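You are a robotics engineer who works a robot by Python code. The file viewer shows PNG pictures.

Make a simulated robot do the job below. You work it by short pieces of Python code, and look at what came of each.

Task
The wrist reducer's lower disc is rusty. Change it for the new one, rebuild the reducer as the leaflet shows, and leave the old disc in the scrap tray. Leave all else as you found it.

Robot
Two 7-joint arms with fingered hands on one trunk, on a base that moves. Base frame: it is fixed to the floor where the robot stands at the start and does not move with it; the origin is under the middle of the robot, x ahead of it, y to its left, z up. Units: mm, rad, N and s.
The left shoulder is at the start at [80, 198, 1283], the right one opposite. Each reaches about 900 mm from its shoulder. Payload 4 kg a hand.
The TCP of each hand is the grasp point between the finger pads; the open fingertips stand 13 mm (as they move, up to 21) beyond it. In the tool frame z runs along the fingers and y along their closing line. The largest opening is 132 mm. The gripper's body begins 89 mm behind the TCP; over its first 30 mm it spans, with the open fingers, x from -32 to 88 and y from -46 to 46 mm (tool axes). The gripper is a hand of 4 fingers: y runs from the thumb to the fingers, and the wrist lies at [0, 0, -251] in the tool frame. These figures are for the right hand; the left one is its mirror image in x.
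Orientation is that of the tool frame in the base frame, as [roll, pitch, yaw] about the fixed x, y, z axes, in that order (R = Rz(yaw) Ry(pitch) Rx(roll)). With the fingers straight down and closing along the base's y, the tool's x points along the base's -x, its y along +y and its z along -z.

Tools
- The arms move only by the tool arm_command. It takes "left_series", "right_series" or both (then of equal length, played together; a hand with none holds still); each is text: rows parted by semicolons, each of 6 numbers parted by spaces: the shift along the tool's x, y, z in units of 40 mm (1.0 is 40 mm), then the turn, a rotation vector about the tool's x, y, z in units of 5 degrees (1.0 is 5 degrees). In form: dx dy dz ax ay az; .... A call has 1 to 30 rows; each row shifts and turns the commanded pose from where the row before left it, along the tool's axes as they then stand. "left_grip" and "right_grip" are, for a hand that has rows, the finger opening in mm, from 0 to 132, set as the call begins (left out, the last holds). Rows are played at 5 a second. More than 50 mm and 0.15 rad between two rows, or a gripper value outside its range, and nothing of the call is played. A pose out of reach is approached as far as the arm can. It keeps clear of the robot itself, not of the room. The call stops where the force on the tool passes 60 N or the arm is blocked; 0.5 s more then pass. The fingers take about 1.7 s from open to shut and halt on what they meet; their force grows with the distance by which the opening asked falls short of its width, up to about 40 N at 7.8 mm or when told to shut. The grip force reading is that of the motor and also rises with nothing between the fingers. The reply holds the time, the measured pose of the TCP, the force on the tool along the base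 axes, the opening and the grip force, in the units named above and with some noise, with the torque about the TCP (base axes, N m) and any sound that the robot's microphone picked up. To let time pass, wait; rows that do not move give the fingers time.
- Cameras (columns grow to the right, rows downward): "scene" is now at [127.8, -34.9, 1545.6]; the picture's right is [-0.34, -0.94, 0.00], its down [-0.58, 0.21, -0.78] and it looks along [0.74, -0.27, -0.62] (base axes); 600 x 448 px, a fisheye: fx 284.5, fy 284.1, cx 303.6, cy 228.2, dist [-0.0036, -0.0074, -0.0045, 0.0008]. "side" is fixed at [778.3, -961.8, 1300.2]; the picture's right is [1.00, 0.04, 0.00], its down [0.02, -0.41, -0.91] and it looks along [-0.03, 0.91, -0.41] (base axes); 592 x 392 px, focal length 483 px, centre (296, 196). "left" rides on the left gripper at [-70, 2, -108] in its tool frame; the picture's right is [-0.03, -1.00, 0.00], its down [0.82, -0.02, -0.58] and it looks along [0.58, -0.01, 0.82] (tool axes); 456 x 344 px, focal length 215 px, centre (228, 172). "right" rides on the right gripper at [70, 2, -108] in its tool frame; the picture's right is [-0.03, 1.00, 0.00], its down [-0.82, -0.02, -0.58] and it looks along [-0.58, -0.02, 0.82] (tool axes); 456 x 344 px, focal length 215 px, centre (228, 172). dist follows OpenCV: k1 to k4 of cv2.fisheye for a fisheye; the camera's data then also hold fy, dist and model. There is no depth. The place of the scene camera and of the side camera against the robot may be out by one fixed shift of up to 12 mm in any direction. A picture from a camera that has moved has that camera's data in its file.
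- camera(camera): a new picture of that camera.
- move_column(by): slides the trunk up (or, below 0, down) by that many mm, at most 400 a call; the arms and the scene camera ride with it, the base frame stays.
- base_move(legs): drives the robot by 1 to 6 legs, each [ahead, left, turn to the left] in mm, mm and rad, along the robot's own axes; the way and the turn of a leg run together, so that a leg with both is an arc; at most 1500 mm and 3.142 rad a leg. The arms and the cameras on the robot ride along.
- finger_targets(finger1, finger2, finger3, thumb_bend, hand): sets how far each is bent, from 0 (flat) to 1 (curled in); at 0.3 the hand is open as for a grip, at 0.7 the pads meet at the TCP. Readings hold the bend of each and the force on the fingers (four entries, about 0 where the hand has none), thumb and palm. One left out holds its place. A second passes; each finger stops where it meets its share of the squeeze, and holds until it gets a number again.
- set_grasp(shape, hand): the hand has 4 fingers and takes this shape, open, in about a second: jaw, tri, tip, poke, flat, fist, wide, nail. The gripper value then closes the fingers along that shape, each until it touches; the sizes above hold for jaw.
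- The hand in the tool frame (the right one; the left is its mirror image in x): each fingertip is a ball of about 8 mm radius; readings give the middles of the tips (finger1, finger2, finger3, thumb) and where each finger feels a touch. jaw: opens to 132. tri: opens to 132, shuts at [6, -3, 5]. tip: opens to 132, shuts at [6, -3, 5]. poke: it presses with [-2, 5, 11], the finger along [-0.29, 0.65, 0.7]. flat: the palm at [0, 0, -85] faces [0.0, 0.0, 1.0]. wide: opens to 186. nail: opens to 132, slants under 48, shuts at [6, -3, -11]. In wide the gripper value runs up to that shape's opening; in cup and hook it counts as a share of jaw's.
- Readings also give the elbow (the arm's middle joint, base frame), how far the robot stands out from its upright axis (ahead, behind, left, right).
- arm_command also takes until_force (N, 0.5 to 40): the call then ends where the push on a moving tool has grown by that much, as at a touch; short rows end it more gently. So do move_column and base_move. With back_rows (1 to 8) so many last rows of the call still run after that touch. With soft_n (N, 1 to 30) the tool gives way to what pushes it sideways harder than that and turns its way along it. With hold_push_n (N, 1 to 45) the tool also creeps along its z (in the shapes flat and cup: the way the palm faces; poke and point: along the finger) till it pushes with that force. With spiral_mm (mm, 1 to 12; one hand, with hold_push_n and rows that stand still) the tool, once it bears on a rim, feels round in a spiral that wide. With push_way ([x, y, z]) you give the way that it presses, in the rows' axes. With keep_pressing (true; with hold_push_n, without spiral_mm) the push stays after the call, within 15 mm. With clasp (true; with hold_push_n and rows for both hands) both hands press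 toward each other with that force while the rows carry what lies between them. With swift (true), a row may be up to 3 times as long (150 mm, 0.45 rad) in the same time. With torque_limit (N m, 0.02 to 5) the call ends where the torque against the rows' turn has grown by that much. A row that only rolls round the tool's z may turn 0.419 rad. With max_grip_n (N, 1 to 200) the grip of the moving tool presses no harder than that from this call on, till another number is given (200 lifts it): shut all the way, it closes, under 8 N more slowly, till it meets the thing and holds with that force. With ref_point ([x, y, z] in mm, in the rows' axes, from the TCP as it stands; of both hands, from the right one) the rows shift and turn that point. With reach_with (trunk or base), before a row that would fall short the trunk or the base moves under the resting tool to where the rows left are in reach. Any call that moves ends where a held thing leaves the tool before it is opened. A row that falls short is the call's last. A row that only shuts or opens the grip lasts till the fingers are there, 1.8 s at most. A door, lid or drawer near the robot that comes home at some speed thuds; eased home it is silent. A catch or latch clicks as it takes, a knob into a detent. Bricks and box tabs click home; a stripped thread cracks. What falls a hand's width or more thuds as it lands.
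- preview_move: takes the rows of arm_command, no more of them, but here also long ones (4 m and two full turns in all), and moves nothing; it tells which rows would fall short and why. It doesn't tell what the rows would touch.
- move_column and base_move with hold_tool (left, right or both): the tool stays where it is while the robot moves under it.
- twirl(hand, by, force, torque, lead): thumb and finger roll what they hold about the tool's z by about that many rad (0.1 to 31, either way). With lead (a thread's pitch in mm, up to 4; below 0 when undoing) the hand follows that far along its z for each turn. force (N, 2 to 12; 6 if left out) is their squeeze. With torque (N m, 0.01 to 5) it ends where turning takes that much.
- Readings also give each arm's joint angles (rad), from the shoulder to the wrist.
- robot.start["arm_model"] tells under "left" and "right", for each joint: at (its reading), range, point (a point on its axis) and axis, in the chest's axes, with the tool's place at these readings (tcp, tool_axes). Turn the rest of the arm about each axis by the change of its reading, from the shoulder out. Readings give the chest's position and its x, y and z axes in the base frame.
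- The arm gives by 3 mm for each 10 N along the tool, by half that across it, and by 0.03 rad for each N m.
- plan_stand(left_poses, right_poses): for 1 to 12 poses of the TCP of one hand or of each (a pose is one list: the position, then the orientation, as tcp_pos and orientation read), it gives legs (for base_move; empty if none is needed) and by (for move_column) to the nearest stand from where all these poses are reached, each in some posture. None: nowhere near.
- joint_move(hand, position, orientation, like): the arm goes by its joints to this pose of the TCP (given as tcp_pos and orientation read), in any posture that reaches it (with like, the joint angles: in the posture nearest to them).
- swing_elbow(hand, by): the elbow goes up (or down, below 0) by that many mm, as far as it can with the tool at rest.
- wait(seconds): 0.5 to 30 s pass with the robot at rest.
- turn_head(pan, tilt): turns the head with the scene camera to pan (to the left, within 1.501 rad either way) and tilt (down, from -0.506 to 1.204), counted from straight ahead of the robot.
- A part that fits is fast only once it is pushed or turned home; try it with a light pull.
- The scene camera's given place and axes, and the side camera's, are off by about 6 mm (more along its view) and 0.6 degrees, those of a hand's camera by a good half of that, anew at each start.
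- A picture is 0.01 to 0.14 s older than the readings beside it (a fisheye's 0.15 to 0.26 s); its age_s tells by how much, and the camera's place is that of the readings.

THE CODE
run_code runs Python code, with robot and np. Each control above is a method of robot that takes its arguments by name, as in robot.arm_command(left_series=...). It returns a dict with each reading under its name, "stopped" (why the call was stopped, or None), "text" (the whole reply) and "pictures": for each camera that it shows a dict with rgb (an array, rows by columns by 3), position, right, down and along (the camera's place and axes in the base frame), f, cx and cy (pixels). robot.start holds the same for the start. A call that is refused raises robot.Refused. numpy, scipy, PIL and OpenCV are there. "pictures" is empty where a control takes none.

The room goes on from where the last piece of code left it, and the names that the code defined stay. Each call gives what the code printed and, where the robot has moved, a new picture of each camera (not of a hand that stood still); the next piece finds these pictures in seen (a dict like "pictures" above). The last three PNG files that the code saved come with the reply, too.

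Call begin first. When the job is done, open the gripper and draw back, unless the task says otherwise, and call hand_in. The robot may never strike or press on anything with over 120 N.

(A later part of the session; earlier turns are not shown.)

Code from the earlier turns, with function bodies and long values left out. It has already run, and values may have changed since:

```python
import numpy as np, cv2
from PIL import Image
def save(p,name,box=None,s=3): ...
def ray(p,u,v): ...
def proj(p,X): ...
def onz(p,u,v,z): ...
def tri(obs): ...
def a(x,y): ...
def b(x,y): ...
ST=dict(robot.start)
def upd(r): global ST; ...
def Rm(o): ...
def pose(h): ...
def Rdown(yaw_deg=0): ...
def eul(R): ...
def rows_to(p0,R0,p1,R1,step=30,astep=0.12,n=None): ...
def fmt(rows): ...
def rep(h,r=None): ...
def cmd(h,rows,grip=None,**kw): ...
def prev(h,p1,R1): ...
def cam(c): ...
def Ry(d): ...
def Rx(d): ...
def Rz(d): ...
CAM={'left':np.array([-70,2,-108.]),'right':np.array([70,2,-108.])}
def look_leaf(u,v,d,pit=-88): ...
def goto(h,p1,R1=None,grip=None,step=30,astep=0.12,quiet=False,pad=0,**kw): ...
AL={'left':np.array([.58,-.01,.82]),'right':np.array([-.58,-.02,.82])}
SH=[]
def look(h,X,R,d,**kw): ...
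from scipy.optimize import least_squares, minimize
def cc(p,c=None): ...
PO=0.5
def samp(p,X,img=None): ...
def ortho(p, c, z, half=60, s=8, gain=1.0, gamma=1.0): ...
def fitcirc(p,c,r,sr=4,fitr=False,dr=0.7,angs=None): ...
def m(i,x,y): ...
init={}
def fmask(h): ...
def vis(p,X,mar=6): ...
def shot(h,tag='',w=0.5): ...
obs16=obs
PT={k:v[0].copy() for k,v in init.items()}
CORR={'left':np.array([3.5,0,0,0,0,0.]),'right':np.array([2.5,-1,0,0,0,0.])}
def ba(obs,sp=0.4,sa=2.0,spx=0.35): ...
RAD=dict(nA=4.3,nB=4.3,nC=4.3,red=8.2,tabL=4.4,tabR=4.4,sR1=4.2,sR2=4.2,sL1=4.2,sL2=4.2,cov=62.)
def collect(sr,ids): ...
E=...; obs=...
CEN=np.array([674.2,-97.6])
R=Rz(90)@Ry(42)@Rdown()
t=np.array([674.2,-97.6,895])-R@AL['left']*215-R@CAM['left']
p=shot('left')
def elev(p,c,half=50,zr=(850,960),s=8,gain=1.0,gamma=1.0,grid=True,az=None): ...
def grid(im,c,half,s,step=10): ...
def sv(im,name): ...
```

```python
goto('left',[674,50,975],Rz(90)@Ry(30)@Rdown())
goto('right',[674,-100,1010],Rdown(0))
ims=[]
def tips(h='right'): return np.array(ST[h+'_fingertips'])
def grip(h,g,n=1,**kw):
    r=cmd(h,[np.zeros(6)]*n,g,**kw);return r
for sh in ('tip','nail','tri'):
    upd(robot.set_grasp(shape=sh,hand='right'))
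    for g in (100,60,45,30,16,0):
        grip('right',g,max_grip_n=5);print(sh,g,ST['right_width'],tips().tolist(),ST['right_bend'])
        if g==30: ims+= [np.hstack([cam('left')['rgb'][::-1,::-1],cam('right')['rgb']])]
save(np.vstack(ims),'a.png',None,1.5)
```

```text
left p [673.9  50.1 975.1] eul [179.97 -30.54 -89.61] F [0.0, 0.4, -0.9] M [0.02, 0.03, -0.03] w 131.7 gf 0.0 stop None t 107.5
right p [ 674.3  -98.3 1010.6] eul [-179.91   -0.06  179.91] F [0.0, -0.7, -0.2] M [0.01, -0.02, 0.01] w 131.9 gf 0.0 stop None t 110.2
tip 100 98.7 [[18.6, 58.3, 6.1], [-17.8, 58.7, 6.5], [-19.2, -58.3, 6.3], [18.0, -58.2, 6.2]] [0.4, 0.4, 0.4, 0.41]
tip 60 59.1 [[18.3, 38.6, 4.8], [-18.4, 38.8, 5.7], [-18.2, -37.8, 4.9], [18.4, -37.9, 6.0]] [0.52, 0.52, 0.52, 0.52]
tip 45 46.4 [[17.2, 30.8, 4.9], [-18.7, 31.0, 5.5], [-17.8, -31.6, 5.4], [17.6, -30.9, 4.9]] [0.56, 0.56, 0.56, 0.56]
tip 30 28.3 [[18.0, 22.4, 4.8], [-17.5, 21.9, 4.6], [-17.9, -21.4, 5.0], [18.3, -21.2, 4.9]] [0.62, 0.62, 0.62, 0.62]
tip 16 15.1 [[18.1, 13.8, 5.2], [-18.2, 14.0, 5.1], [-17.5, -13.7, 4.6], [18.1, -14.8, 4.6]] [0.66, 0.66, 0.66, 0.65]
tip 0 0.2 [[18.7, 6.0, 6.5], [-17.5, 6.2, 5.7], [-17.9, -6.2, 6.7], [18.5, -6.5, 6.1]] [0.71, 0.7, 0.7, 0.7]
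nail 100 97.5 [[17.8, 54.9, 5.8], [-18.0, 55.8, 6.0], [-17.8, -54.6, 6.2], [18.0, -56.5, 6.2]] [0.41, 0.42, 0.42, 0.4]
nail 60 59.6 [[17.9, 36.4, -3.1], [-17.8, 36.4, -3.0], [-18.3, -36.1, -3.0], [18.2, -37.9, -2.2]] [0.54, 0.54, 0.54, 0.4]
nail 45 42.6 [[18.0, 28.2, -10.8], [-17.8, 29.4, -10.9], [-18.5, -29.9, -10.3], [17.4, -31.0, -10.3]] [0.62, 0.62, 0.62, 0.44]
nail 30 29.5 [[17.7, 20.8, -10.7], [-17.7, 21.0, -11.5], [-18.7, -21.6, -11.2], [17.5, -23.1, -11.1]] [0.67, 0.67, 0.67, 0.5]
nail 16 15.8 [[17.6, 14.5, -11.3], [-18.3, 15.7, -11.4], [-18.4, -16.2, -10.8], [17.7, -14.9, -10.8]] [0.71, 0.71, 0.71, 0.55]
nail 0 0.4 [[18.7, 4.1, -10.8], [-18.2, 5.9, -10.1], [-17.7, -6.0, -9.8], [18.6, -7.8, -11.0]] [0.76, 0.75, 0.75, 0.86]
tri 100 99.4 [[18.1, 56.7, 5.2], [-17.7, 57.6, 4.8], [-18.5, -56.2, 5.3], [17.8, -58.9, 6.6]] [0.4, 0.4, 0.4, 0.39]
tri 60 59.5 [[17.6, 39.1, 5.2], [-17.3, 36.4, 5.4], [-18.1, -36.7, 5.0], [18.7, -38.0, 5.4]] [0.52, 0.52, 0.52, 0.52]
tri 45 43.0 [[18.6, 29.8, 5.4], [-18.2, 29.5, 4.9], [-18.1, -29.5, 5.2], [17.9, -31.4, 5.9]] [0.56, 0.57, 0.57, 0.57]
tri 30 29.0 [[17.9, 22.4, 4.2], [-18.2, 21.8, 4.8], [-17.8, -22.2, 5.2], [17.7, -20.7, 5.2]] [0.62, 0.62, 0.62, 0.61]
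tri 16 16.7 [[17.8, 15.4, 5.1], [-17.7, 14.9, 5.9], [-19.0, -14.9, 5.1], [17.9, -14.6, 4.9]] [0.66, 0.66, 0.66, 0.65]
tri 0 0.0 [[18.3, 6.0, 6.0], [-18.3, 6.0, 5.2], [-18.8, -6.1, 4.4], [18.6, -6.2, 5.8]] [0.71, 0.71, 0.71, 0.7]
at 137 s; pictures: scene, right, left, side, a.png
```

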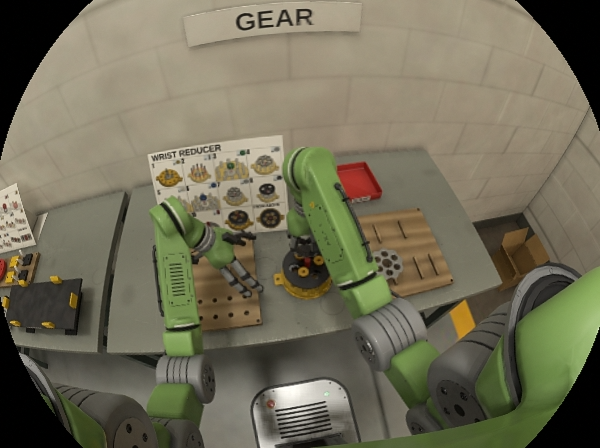

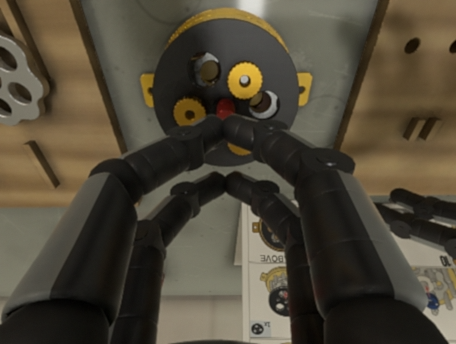

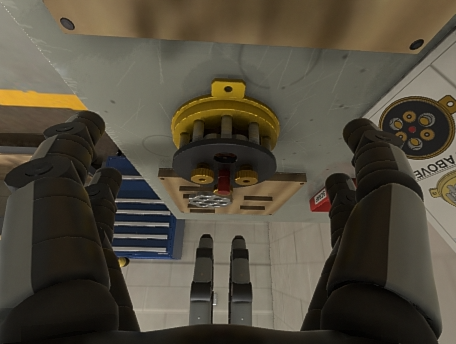

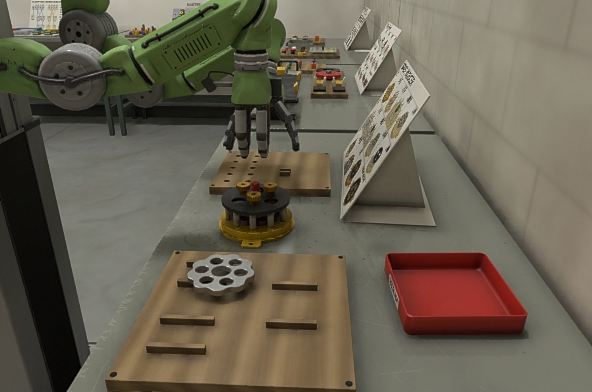

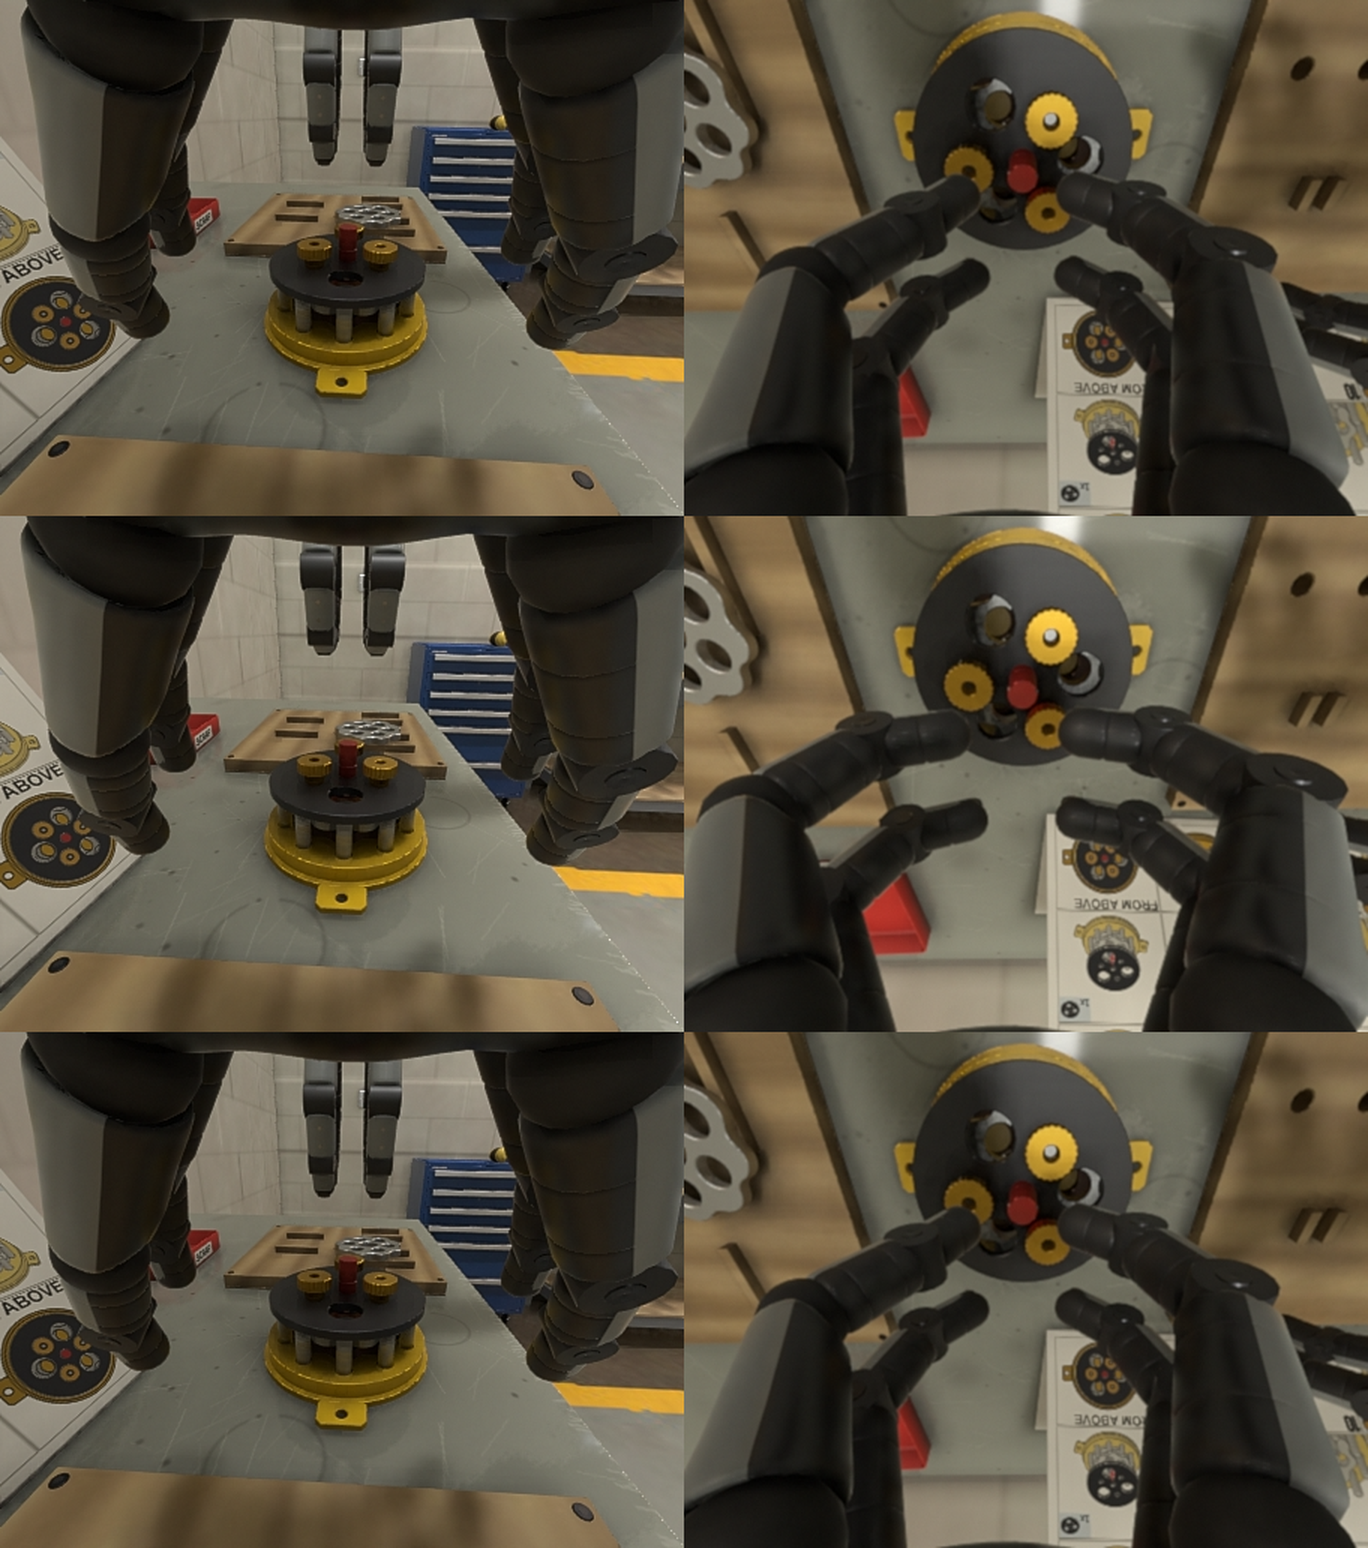

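```python
H='right'
PP=np.array([18,0,5.])
def pinch_pos(pp=None):
    p,R=pose(H);return p+R@(PP if pp is None else pp)
def gop(X,yaw,pp=None,R=None,**kw):
    if R is None: R=Rdown(yaw)
    return goto(H,np.array(X,float)-R@(PP if pp is None else np.array(pp,float)),R,**kw)
def wtips(h='right'):
    p,R=pose(h);return p+tips(h)@R.T
def W(s=0.5): return upd(robot.wait(seconds=s))
def txt(r): print(r['text'].split('time:')[0].strip() or '-', '|', [l for l in r['text'].split('\n') if any(k in l for k in('sound','touch','heard'))])
upd(robot.set_grasp(shape='tip',hand='right'))
grip(H,26,max_grip_n=10)
goto('left',[674,30,950],Rz(90)@Ry(28)@Rdown())
gop([674.2,-97.6,965],-31);W();gop([674.2,-97.6,955],-31)
pr=shot('right');pl=shot('left');print(pinch_pos(),wtips())
save(pr,'a.png',(128,60,328,220),5)
sv(elev(pl,CEN,60,(890,990)),'b.png')
```

```text
left p [674.   30.4 950.6] eul [-179.91  -27.79  -90.36] F [-0.8, -0.2, -0.3] M [-0.02, -0.01, -0.02] w 131.7 gf 0.1 stop None t 142.6
right p [ 688.9 -107.3  970.4] eul [179.74   0.23 149.08] F [0.7, -0.7, 0.9] M [-0.01, -0.01, 0.01] w 26.5 gf 0.1 stop None t 144.1
right p [ 690.4 -106.2  959.6] eul [179.85   0.11 149.08] F [0.3, -0.2, 0.6] M [0.0, 0.0, -0.01] w 26.5 gf 0.1 stop None t 145.1
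[674.87 -96.55 954.26] [[ 686.23  -78.17  954.22]
 [ 716.44  -97.2   954.49]
 [ 695.62 -132.75  953.98]
 [ 664.08 -113.98  954.81]]
at 146 s; pictures: scene, right, left, side, a.png, b.png
```

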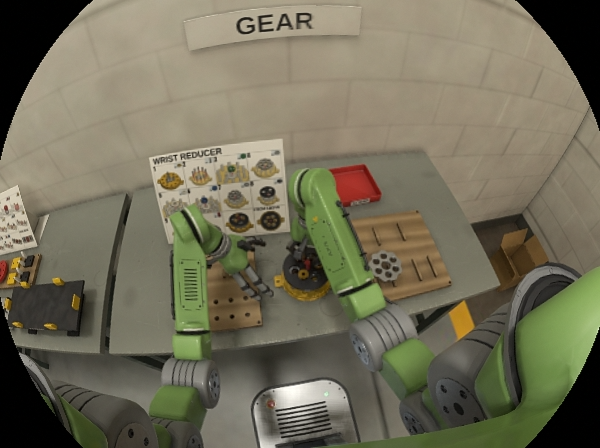

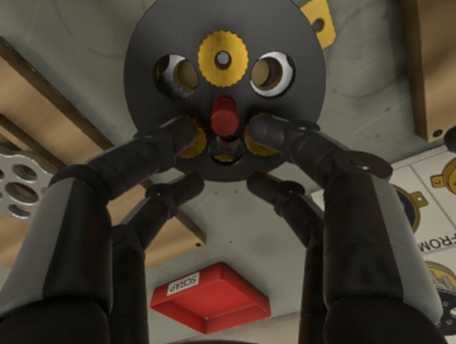

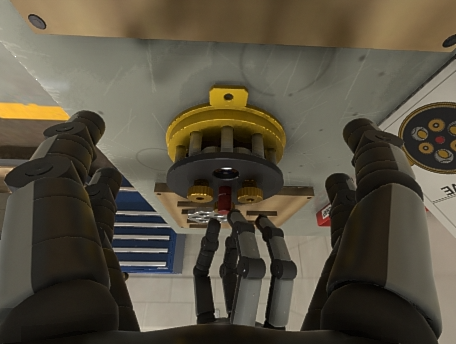

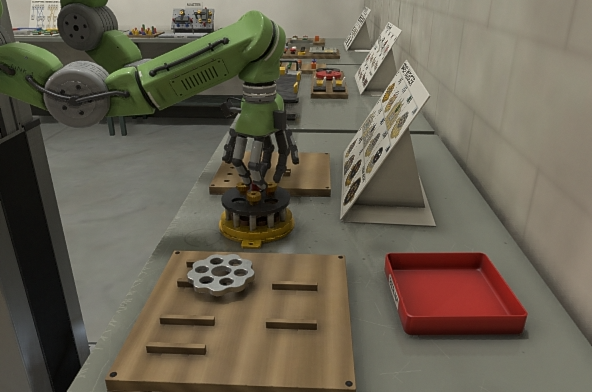

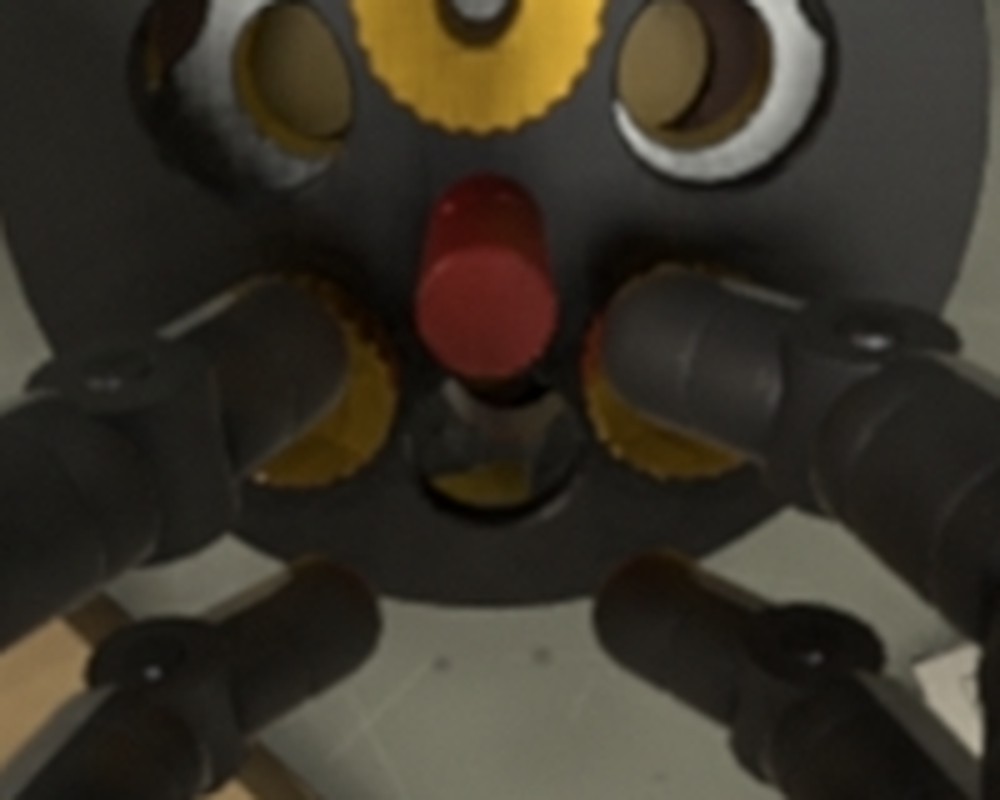

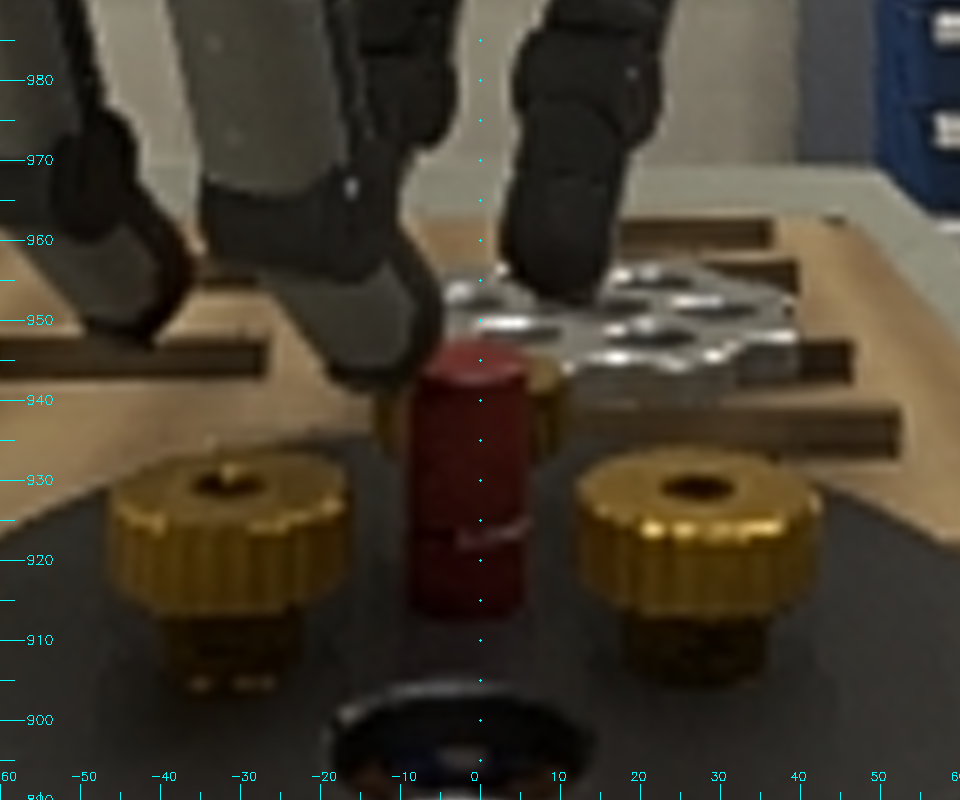

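```python
r=gop([674.2,-97.6,940],-31,step=1.5,until_force=2);print(r['text']);print(pinch_pos())
pr=shot('right');pl=shot('left');print(pinch_pos(),wtips())
save(pr,'a.png',(128,60,328,220),5)
sv(elev(pl,CEN,60,(890,990)),'b.png')
```

```text
right p [ 688.9 -107.4  948.3] eul [-179.79   -0.06  149.2 ] F [-0.3, 0.2, 0.3] M [0.03, 0.02, -0.01] w 26.5 gf 0.1 stop stopped in row 10 (right hand): the force on the tool changed by as much as was asked; the commanded pose now lies on the row's line, as far along as the tool got t 148.8
time: 148.8
left_tcp_pos: [674.6, 30.2, 951.1]
left_orientation: [-3.14, -0.485, -1.577]
left_ft_force: [0.8, 0.6, -0.8]
left_moment: [0.0, -0.03, -0.02]
left_width: 131.7
left_finger_force: 0.1
left_shape: jaw
left_bend: [0.3, 0.3, 0.3, 0.26]
left_finger forces: [0.1, 0.0, 0.0, 0.0, 0.0, 0.0]
left_fingertips: [[-18.4, 73.9, 5.6], [17.8, 73.9, 5.1], [17.7, -74.2, 5.5], [-18.1, -73.9, 5.3]]
left_joint angles: [-0.127, -0.108, 0.667, 1.435, 2.737, 2.403, -0.606]
left_elbow: [378.5, 185.6, 1083.1]
right_tcp_pos: [688.9, -107.4, 948.3]
right_orientation: [-3.138, -0.001, 2.604]
right_ft_force: [-0.3, 0.2, 0.3]
right_moment: [0.03, 0.02, -0.01]
right_width: 26.5
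right_finger_force: 0.1
right_shape: tip
right_bend: [0.62, 0.62, 0.62, 0.61]
right_finger forces: [0.2, 0.1, 0.1, 0.0, 0.0, 0.1]
right_fingertips: [[17.7, 21.6, 5.1], [-18.0, 20.8, 4.9], [-18.4, -20.4, 5.3], [18.3, -20.5, 4.4]]
right_joint angles: [-0.218, -0.194, 1.065, 1.059, 2.15, 2.506, 1.339]
right_elbow: [396.8, -169.9, 1127.6]
right joints allow a turn about the tool's z of: [1.92, -4.538]
trunk travel left (down, up): [-782.0, 58.0]
robot x, y, heading: [197.4, -0.9, 0.0]
stands out: [557.0, 275.0, 275.0, 279.0]
chest position: [203.0, 0.1, 1373.2]
chest axes: [[1.0, 0.0, -0.0021], [0.0, 1.0, 0.0], [0.0021, 0.0, 1.0]]
head pan, tilt: [-0.202, 0.951]
stopped in row 10 (right hand): the force on the tool changed by as much as was asked; the commanded pose now lies on the row's line, as far along as the tool got
[673.43 -98.2  943.32]
[673.12 -98.48 943.15] [[ 684.44  -80.08  943.02]
 [ 714.7   -99.05  943.11]
 [ 693.94 -134.64  942.78]
 [ 662.37 -115.94  943.79]]
at 150 s; pictures: scene, right, side, a.png, b.png
```

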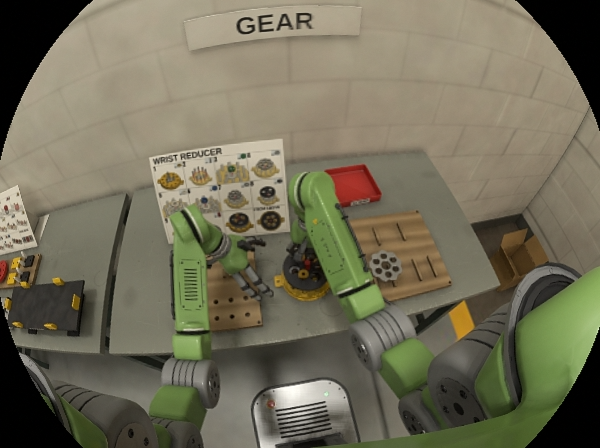

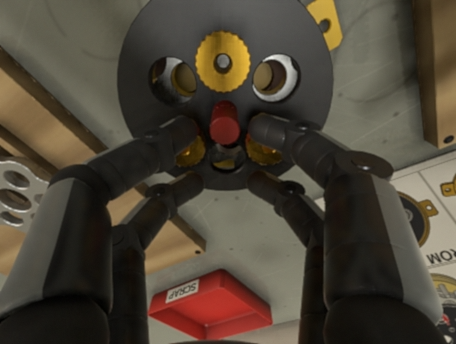

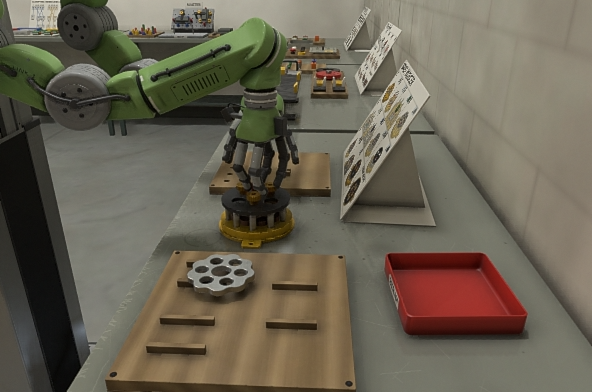

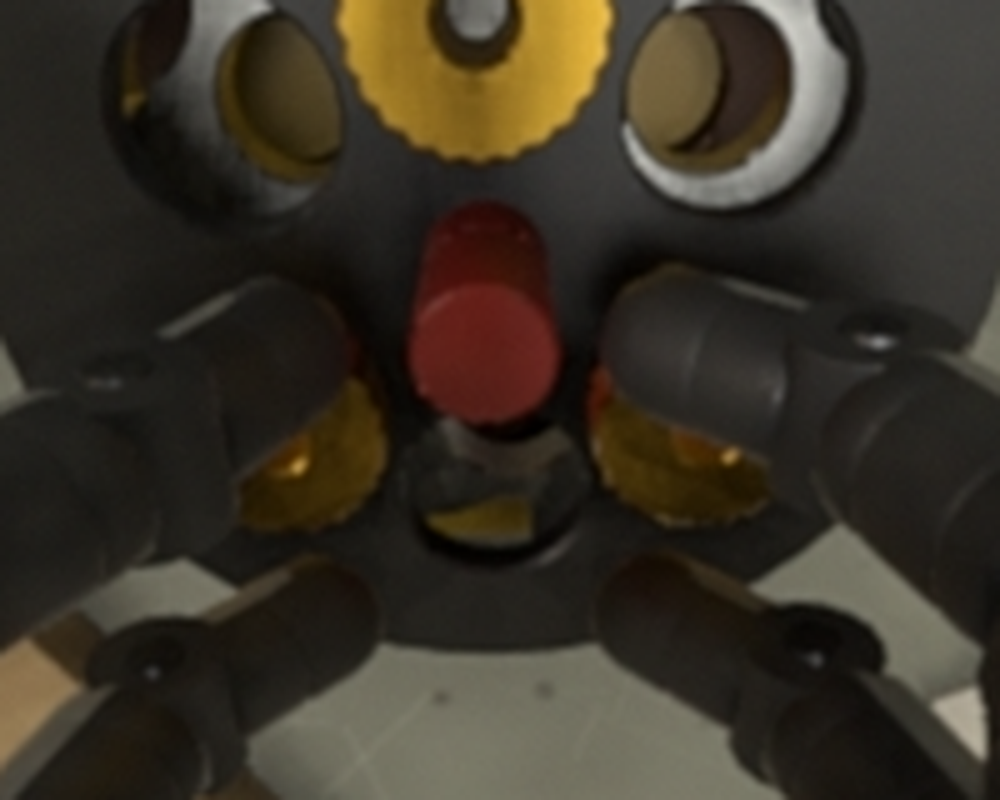

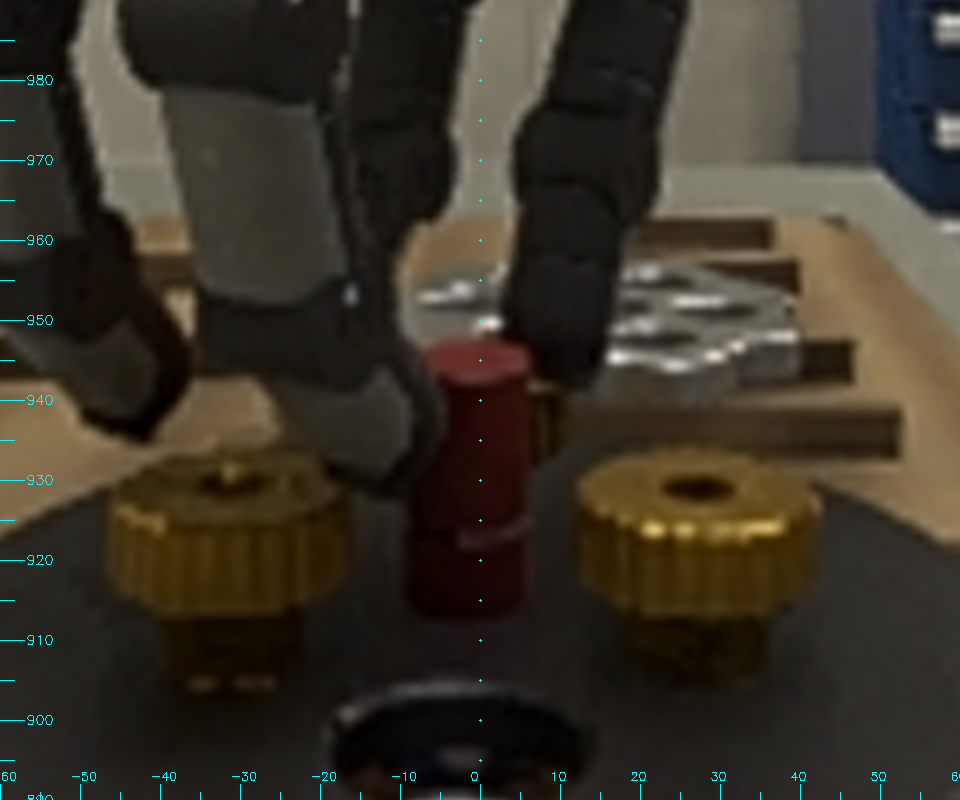

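```python
def dmove(d,h=None,n=1,pad=2,grip=None,**kw):
    h=h or H
    p,R=pose(h);row=np.r_[R.T@np.array(d,float)/40/n,0,0,0]
    r=cmd(h,[row]*n+[np.zeros(6)]*pad,grip,**kw);return r
def st(r=None,pp=None):
    print('pin',pinch_pos(pp),'F',ST[H+'_ft_force'],'M',ST[H+'_moment'],'w',ST[H+'_width'],'ff',ST[H+'_finger forces'],(r or {}).get('stopped') or '',[l for l in (r or {}).get('text','').split('\n') if any(k in l for k in('sound','heard'))] or '')
r=dmove([0.7,0.7,-0.7],pad=4);st(r)
r=dmove([0,0,-0.7],pad=4);st(r)
print(r.keys())
```

```text
pin [674.42 -97.78 942.95] F [-0.9, 0.0, 1.8] M [0.03, 0.03, 0.0] w 26.7 ff [1.6, 0.0, 0.1, 0.1, 0.2, 0.0]  
pin [674.22 -98.08 943.05] F [-0.3, -0.9, 2.9] M [0.05, -0.02, 0.04] w 26.7 ff [2.2, 0.0, 0.1, 0.1, 0.1, 0.1]  
dict_keys(['stopped', 'text', 'time', 'left_tcp_pos', 'left_orientation', 'left_ft_force', 'left_mean force', 'left_moment', 'left_width', 'left_finger_force', 'left_shape', 'left_bend', 'left_finger forces', 'left_fingertips', 'left_joint angles', 'left_elbow', 'right_tcp_pos', 'right_orientation', 'right_ft_force', 'right_mean force', 'right_moment', 'right_width', 'right_finger_force', 'right_shape', 'right_bend', 'right_finger forces', 'right_fingertips', 'right_touch', 'right_joint angles', 'right_elbow', "right joints allow a turn about the tool's z of", 'trunk travel left (down, up)', 'robot x, y, heading', 'stands out', 'chest position', 'chest axes', 'head pan, tilt', 'pictures'])
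at 153 s; pictures: scene, side
```

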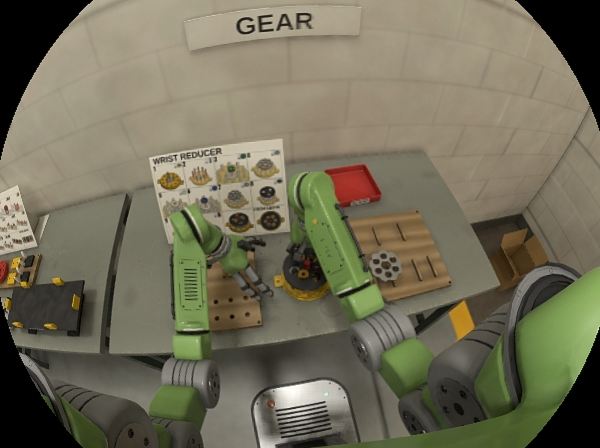

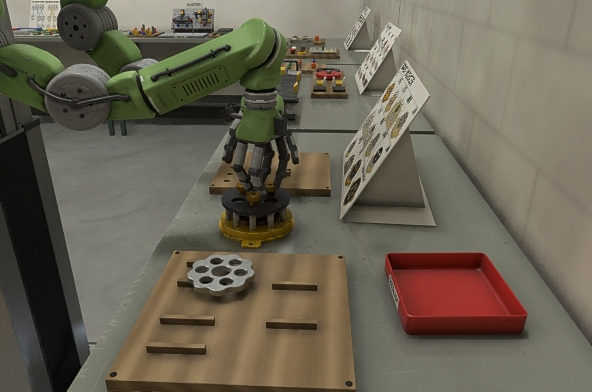

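```python
def st(r=None,pp=None):
    r=r or {}
    print('pin',pinch_pos(pp),'F',r.get(H+'_mean force',ST[H+'_ft_force']),'M',ST[H+'_moment'],'w',ST[H+'_width'],'ff',ST[H+'_finger forces'],r.get('stopped') or '',[l for l in r.get('text','').split('\n') if any(k in l for k in('sound','heard'))] or '')
r=dmove([0,0,0.7],pad=1);st(r)
r=grip(H,20,n=3);st(r)
r=dmove([0,0,-0.7],pad=3);st(r)
r=grip(H,8,n=5,max_grip_n=12);st(r);print(tips(),r.get('right_touch'))
r=dmove([0,0,3],n=4,pad=3,until_force=6);st(r)
pr=shot('right');pl=shot('left')
save(pr,'a.png',(128,60,328,220),5)
sv(elev(pl,CEN,60,(890,990)),'b.png')
```

```text
pin [674.12 -98.18 942.85] F [-1.5, -1.0, 1.8] M [0.02, 0.02, 0.02] w 26.7 ff [2.1, 0.1, 0.1, 0.0, 0.3, 0.1]  
pin [674.42 -97.29 942.75] F [-0.46, 0.16, 0.72] M [0.0, 0.03, -0.07] w 20.1 ff [0.0, 0.0, 0.0, 0.0, 1.2, 0.0]  
pin [674.55 -96.83 941.27] F [-0.78, 1.7, 1.52] M [0.01, 0.03, -0.07] w 20.1 ff [0.0, 0.0, 0.0, 0.0, 2.8, 0.0]  
pin [675.45 -97.35 941.64] F [-0.69, 0.63, 0.38] M [-0.03, -0.04, 0.01] w 11.1 ff [4.2, 0.0, 0.0, 0.1, 4.5, 0.1]  
[[ 17.9  13.9   4.3]
 [-18.    6.9   2.8]
 [-18.3  -7.6   3.1]
 [ 18.  -13.    5.2]] [[19.6, 8.3, 5.1], None, None, [18.2, -6.8, 5.2]]
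pin [674.06 -97.35 943.4 ] F [-0.51, 0.63, -5.02] M [-0.05, -0.11, -0.04] w 10.7 ff [9.2, 0.0, 0.0, 0.0, 9.2, 0.0]
at 160 s; pictures: scene, right, side, a.png, b.png
```

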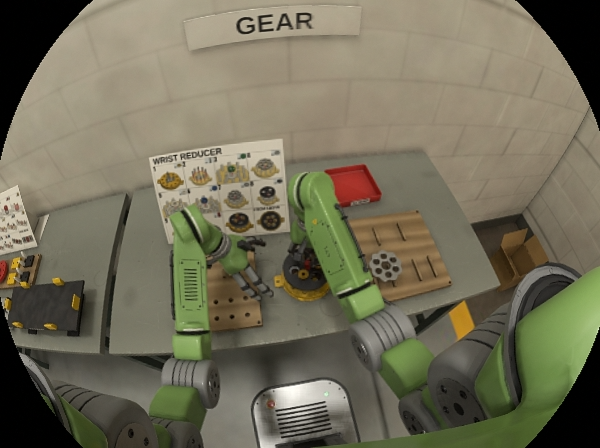

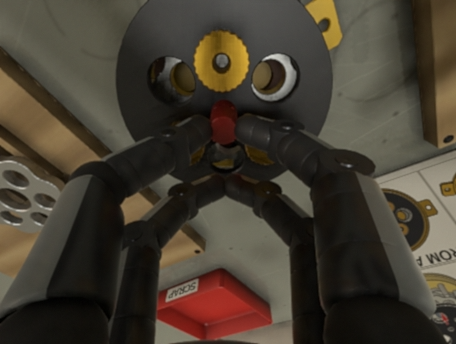

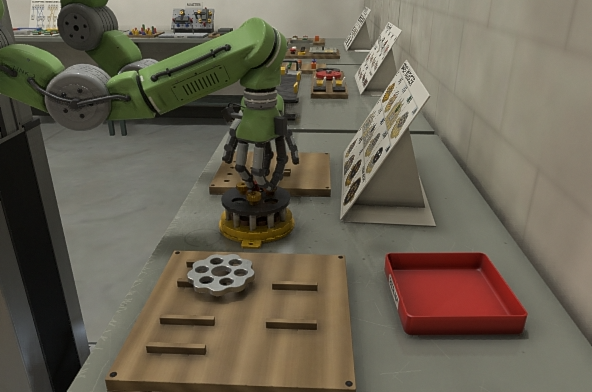

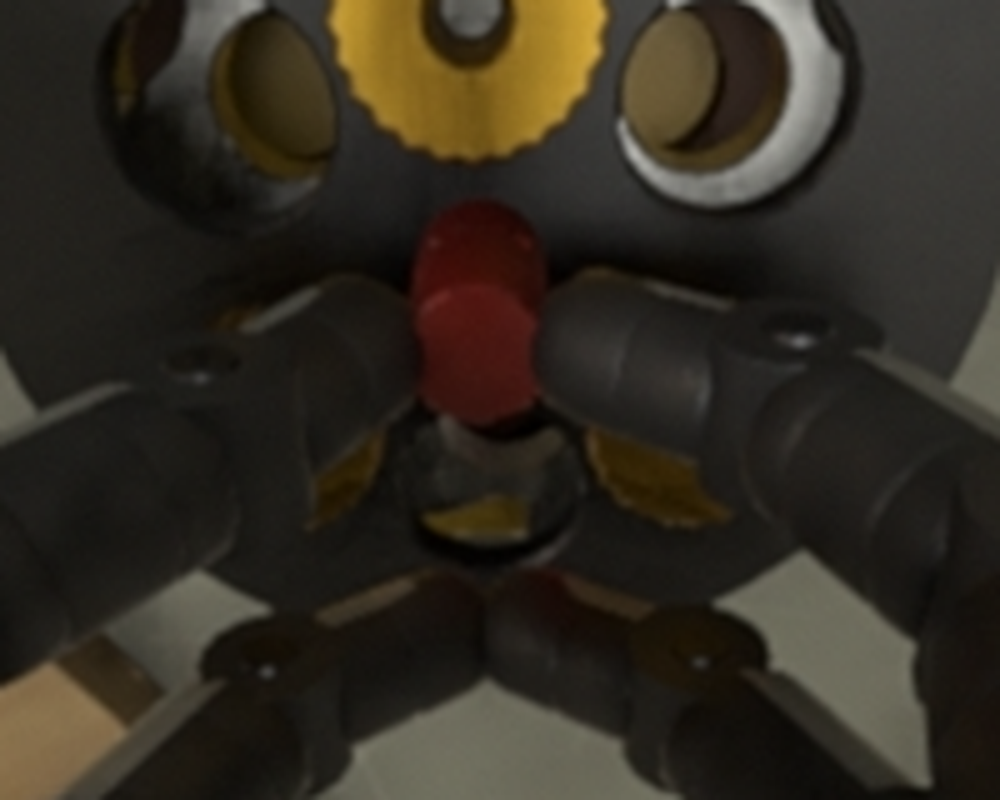

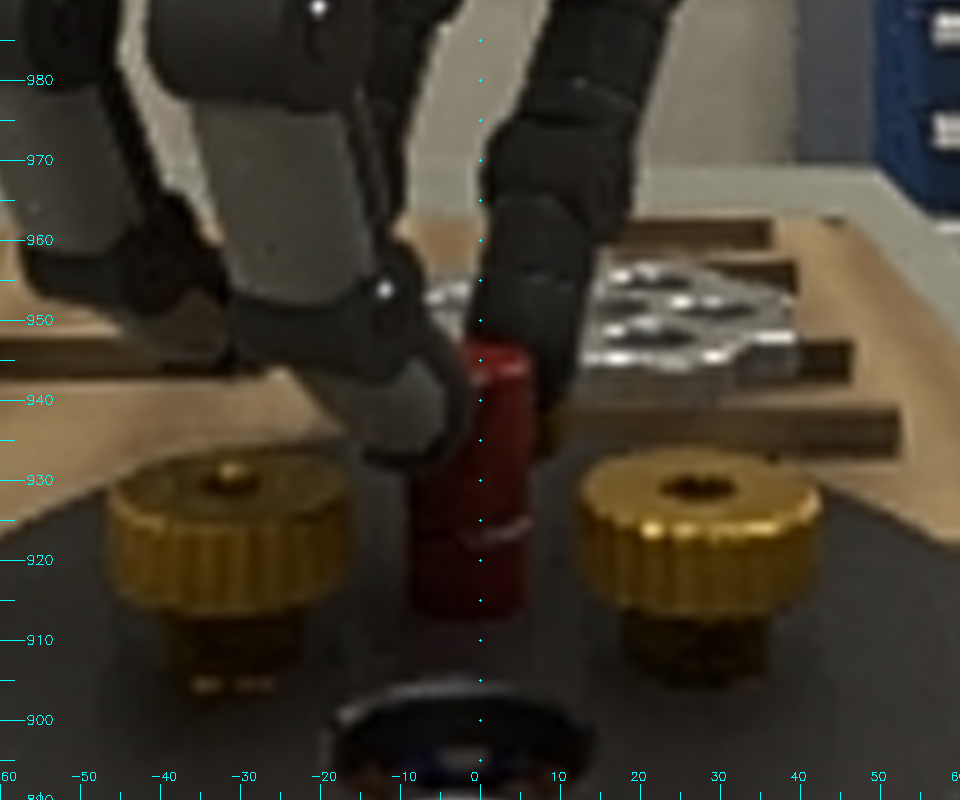

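```python
for i in range(4):
    r=dmove([0,0,0.8],pad=3);st(r);print(tips()[[0,3]].tolist(),r.get('right_touch'))
    if r['right_mean force'][2]<-10 or r['stopped']: break
pr=shot('right');pl=shot('left')
save(pr,'a.png',(128,60,328,220),5)
sv(elev(pl,CEN,60,(890,990)),'b.png')
```

```text
pin [675.76 -99.05 943.7 ] F [-0.97, -0.03, -5.44] M [-0.06, -0.05, -0.01] w 9.0 ff [3.2, 0.0, 0.0, 0.0, 4.2, 0.0]  
[[17.6, 14.3, 6.1], [18.3, -14.1, 5.6]] [[18.8, 8.2, 5.9], None, None, [17.9, -8.1, 5.6]]
pin [674.36 -97.65 946.1 ] F [-1.11, 0.26, -3.91] M [-0.04, -0.06, -0.01] w 9.5 ff [5.7, 0.1, 0.1, 0.0, 5.6, 0.0]  
[[17.9, 13.8, 5.1], [17.7, -13.2, 5.3]] [[18.8, 7.4, 6.3], None, None, [17.2, -7.2, 6.3]]
pin [675.76 -97.75 946.  ] F [-0.85, -0.57, -3.29] M [0.0, -0.01, 0.01] w 9.2 ff [2.9, 0.0, 0.0, 0.0, 3.4, 0.0]  
[[17.9, 13.6, 6.2], [17.8, -13.8, 5.6]] [[18.9, 8.4, 6.8], None, None, [17.7, -7.2, 6.9]]
pin [674.95 -96.84 951.14] F [-0.18, 0.09, 3.95] M [0.02, 0.07, 0.02] w 7.6 ff [0.1, 0.1, 0.1, 0.1, 5.3, 0.1]  
[[17.7, 8.3, 3.7], [18.6, -8.2, 4.3]] [None, None, None, [18.0, -8.0, 11.7]]
at 167 s; pictures: scene, right, side, a.png, b.png
```

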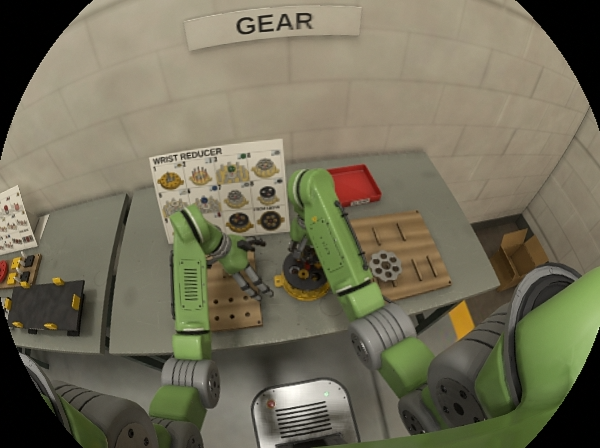

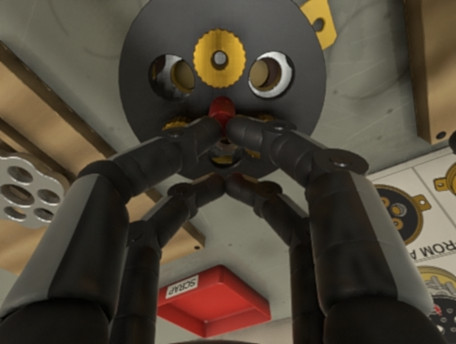

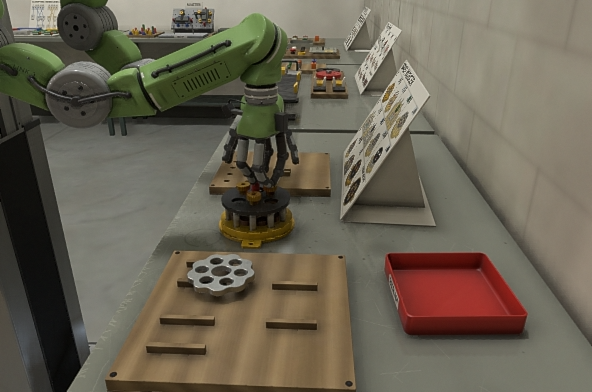

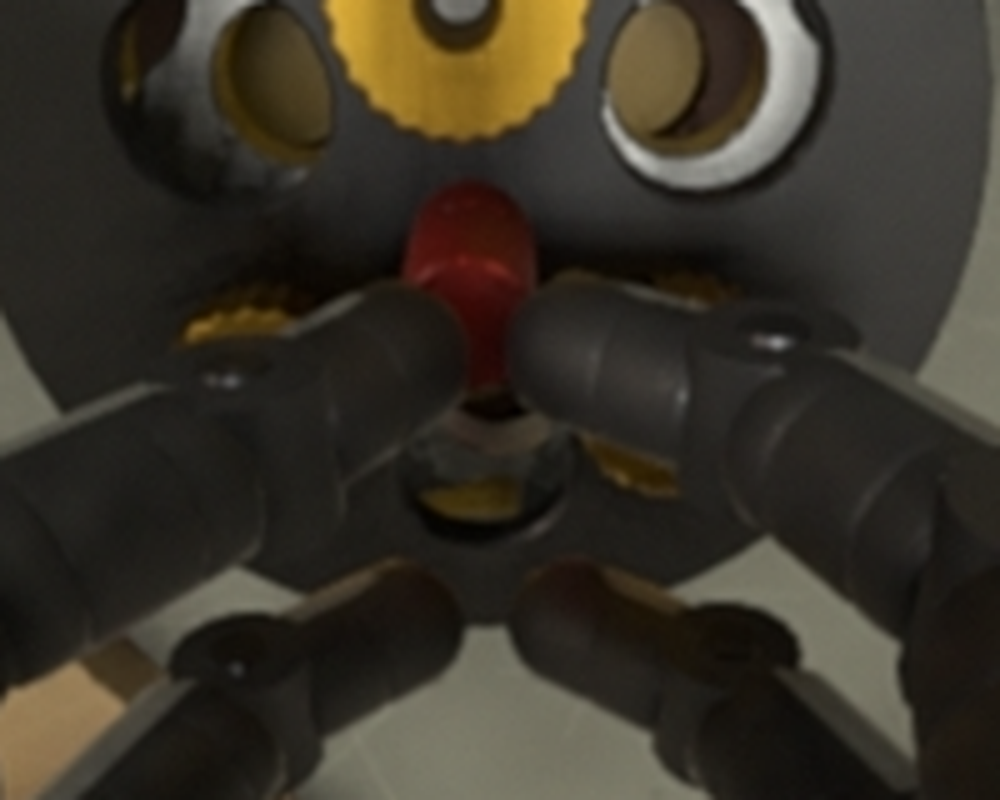

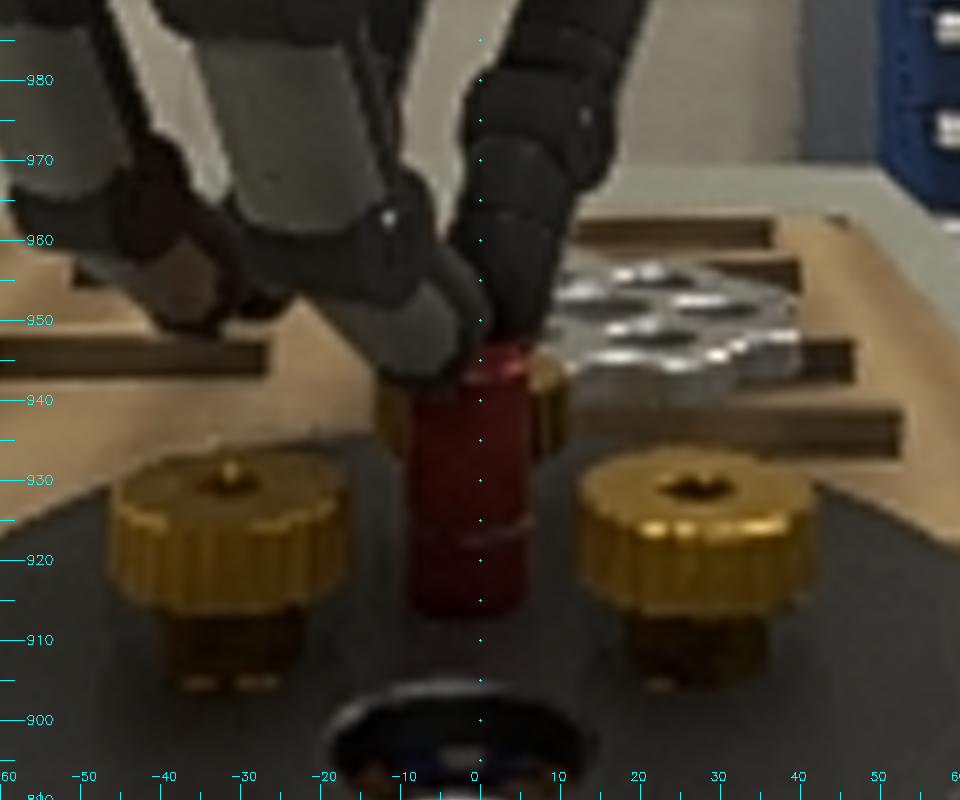

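```python
r=dmove([0,0,3],pad=1);r=grip(H,21,n=3)
off=Rz(-31)@np.array([-0.8,0,0])
X=np.r_[CEN,0]+off
gop(X+[0,0,950],-31,pad=2);gop(X+[0,0,944],-31,pad=2,step=2);st()
r=grip(H,17.5,n=4);st(r)
r=gop(X+[0,0,938],-31,step=0.8,until_force=2.5);st(r)
r=grip(H,0,n=8,max_grip_n=30);st(r);print(tips(),r.get('right_touch'))
pr=shot('right');pl=shot('left')
save(pr,'a.png',(128,60,328,220),5)
sv(elev(pl,CEN,60,(890,990)),'b.png')
```

```text
right p [ 688.4 -105.8  954.9] eul [-179.74   -0.06  149.14] F [0.6, -0.7, -0.7] M [-0.01, 0.01, -0.02] w 21.5 gf 0.1 stop None t 169.5
right p [ 690.1 -106.1  949. ] eul [179.62   0.06 148.63] F [0.6, 0.3, 0.3] M [-0.02, 0.02, 0.02] w 21.5 gf 0.1 stop None t 170.6
pin [674.75 -96.7  943.98] F [0.6, 0.3, 0.3] M [-0.02, 0.02, 0.02] w 21.5 ff [0.0, 0.0, 0.1, 0.0, 0.1, 0.1]  
pin [674.06 -98.19 945.48] F [0.34, 0.11, 0.28] M [-0.02, 0.03, 0.01] w 13.8 ff [2.8, 0.1, 0.0, 0.0, 2.9, 0.0]  
right p [ 689.  -107.   947.5] eul [179.62   0.06 148.63] F [-0.5, -1.0, -0.9] M [0.0, 0.01, 0.02] w 16.4 gf 0.1 stop stopped in row 4 (right hand): the held thing left the tool; the commanded pose is now the measured one t 173.2
pin [673.65 -97.6  942.48] F [-0.5, -1.0, -0.9] M [0.0, 0.01, 0.02] w 16.4 ff [0.1, 0.0, 0.1, 0.0, 0.0, 0.0] stopped in row 4 (right hand): the held thing left the tool; the commanded pose is now the measured one 
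pin [674.06 -96.91 941.55] F [-0.38, -0.03, 0.09] M [-0.08, -0.02, -0.04] w 7.6 ff [26.4, 0.0, 0.0, 0.0, 27.0, 0.1]  
[[ 17.4  12.8   5.1]
 [-18.    5.1   3. ]
 [-18.2  -4.4   4.5]
 [ 18.2 -12.2   3.8]] [[17.8, 9.3, 4.7], None, None, [18.2, -7.7, 4.2]]
at 177 s; pictures: scene, right, side, a.png, b.png
```

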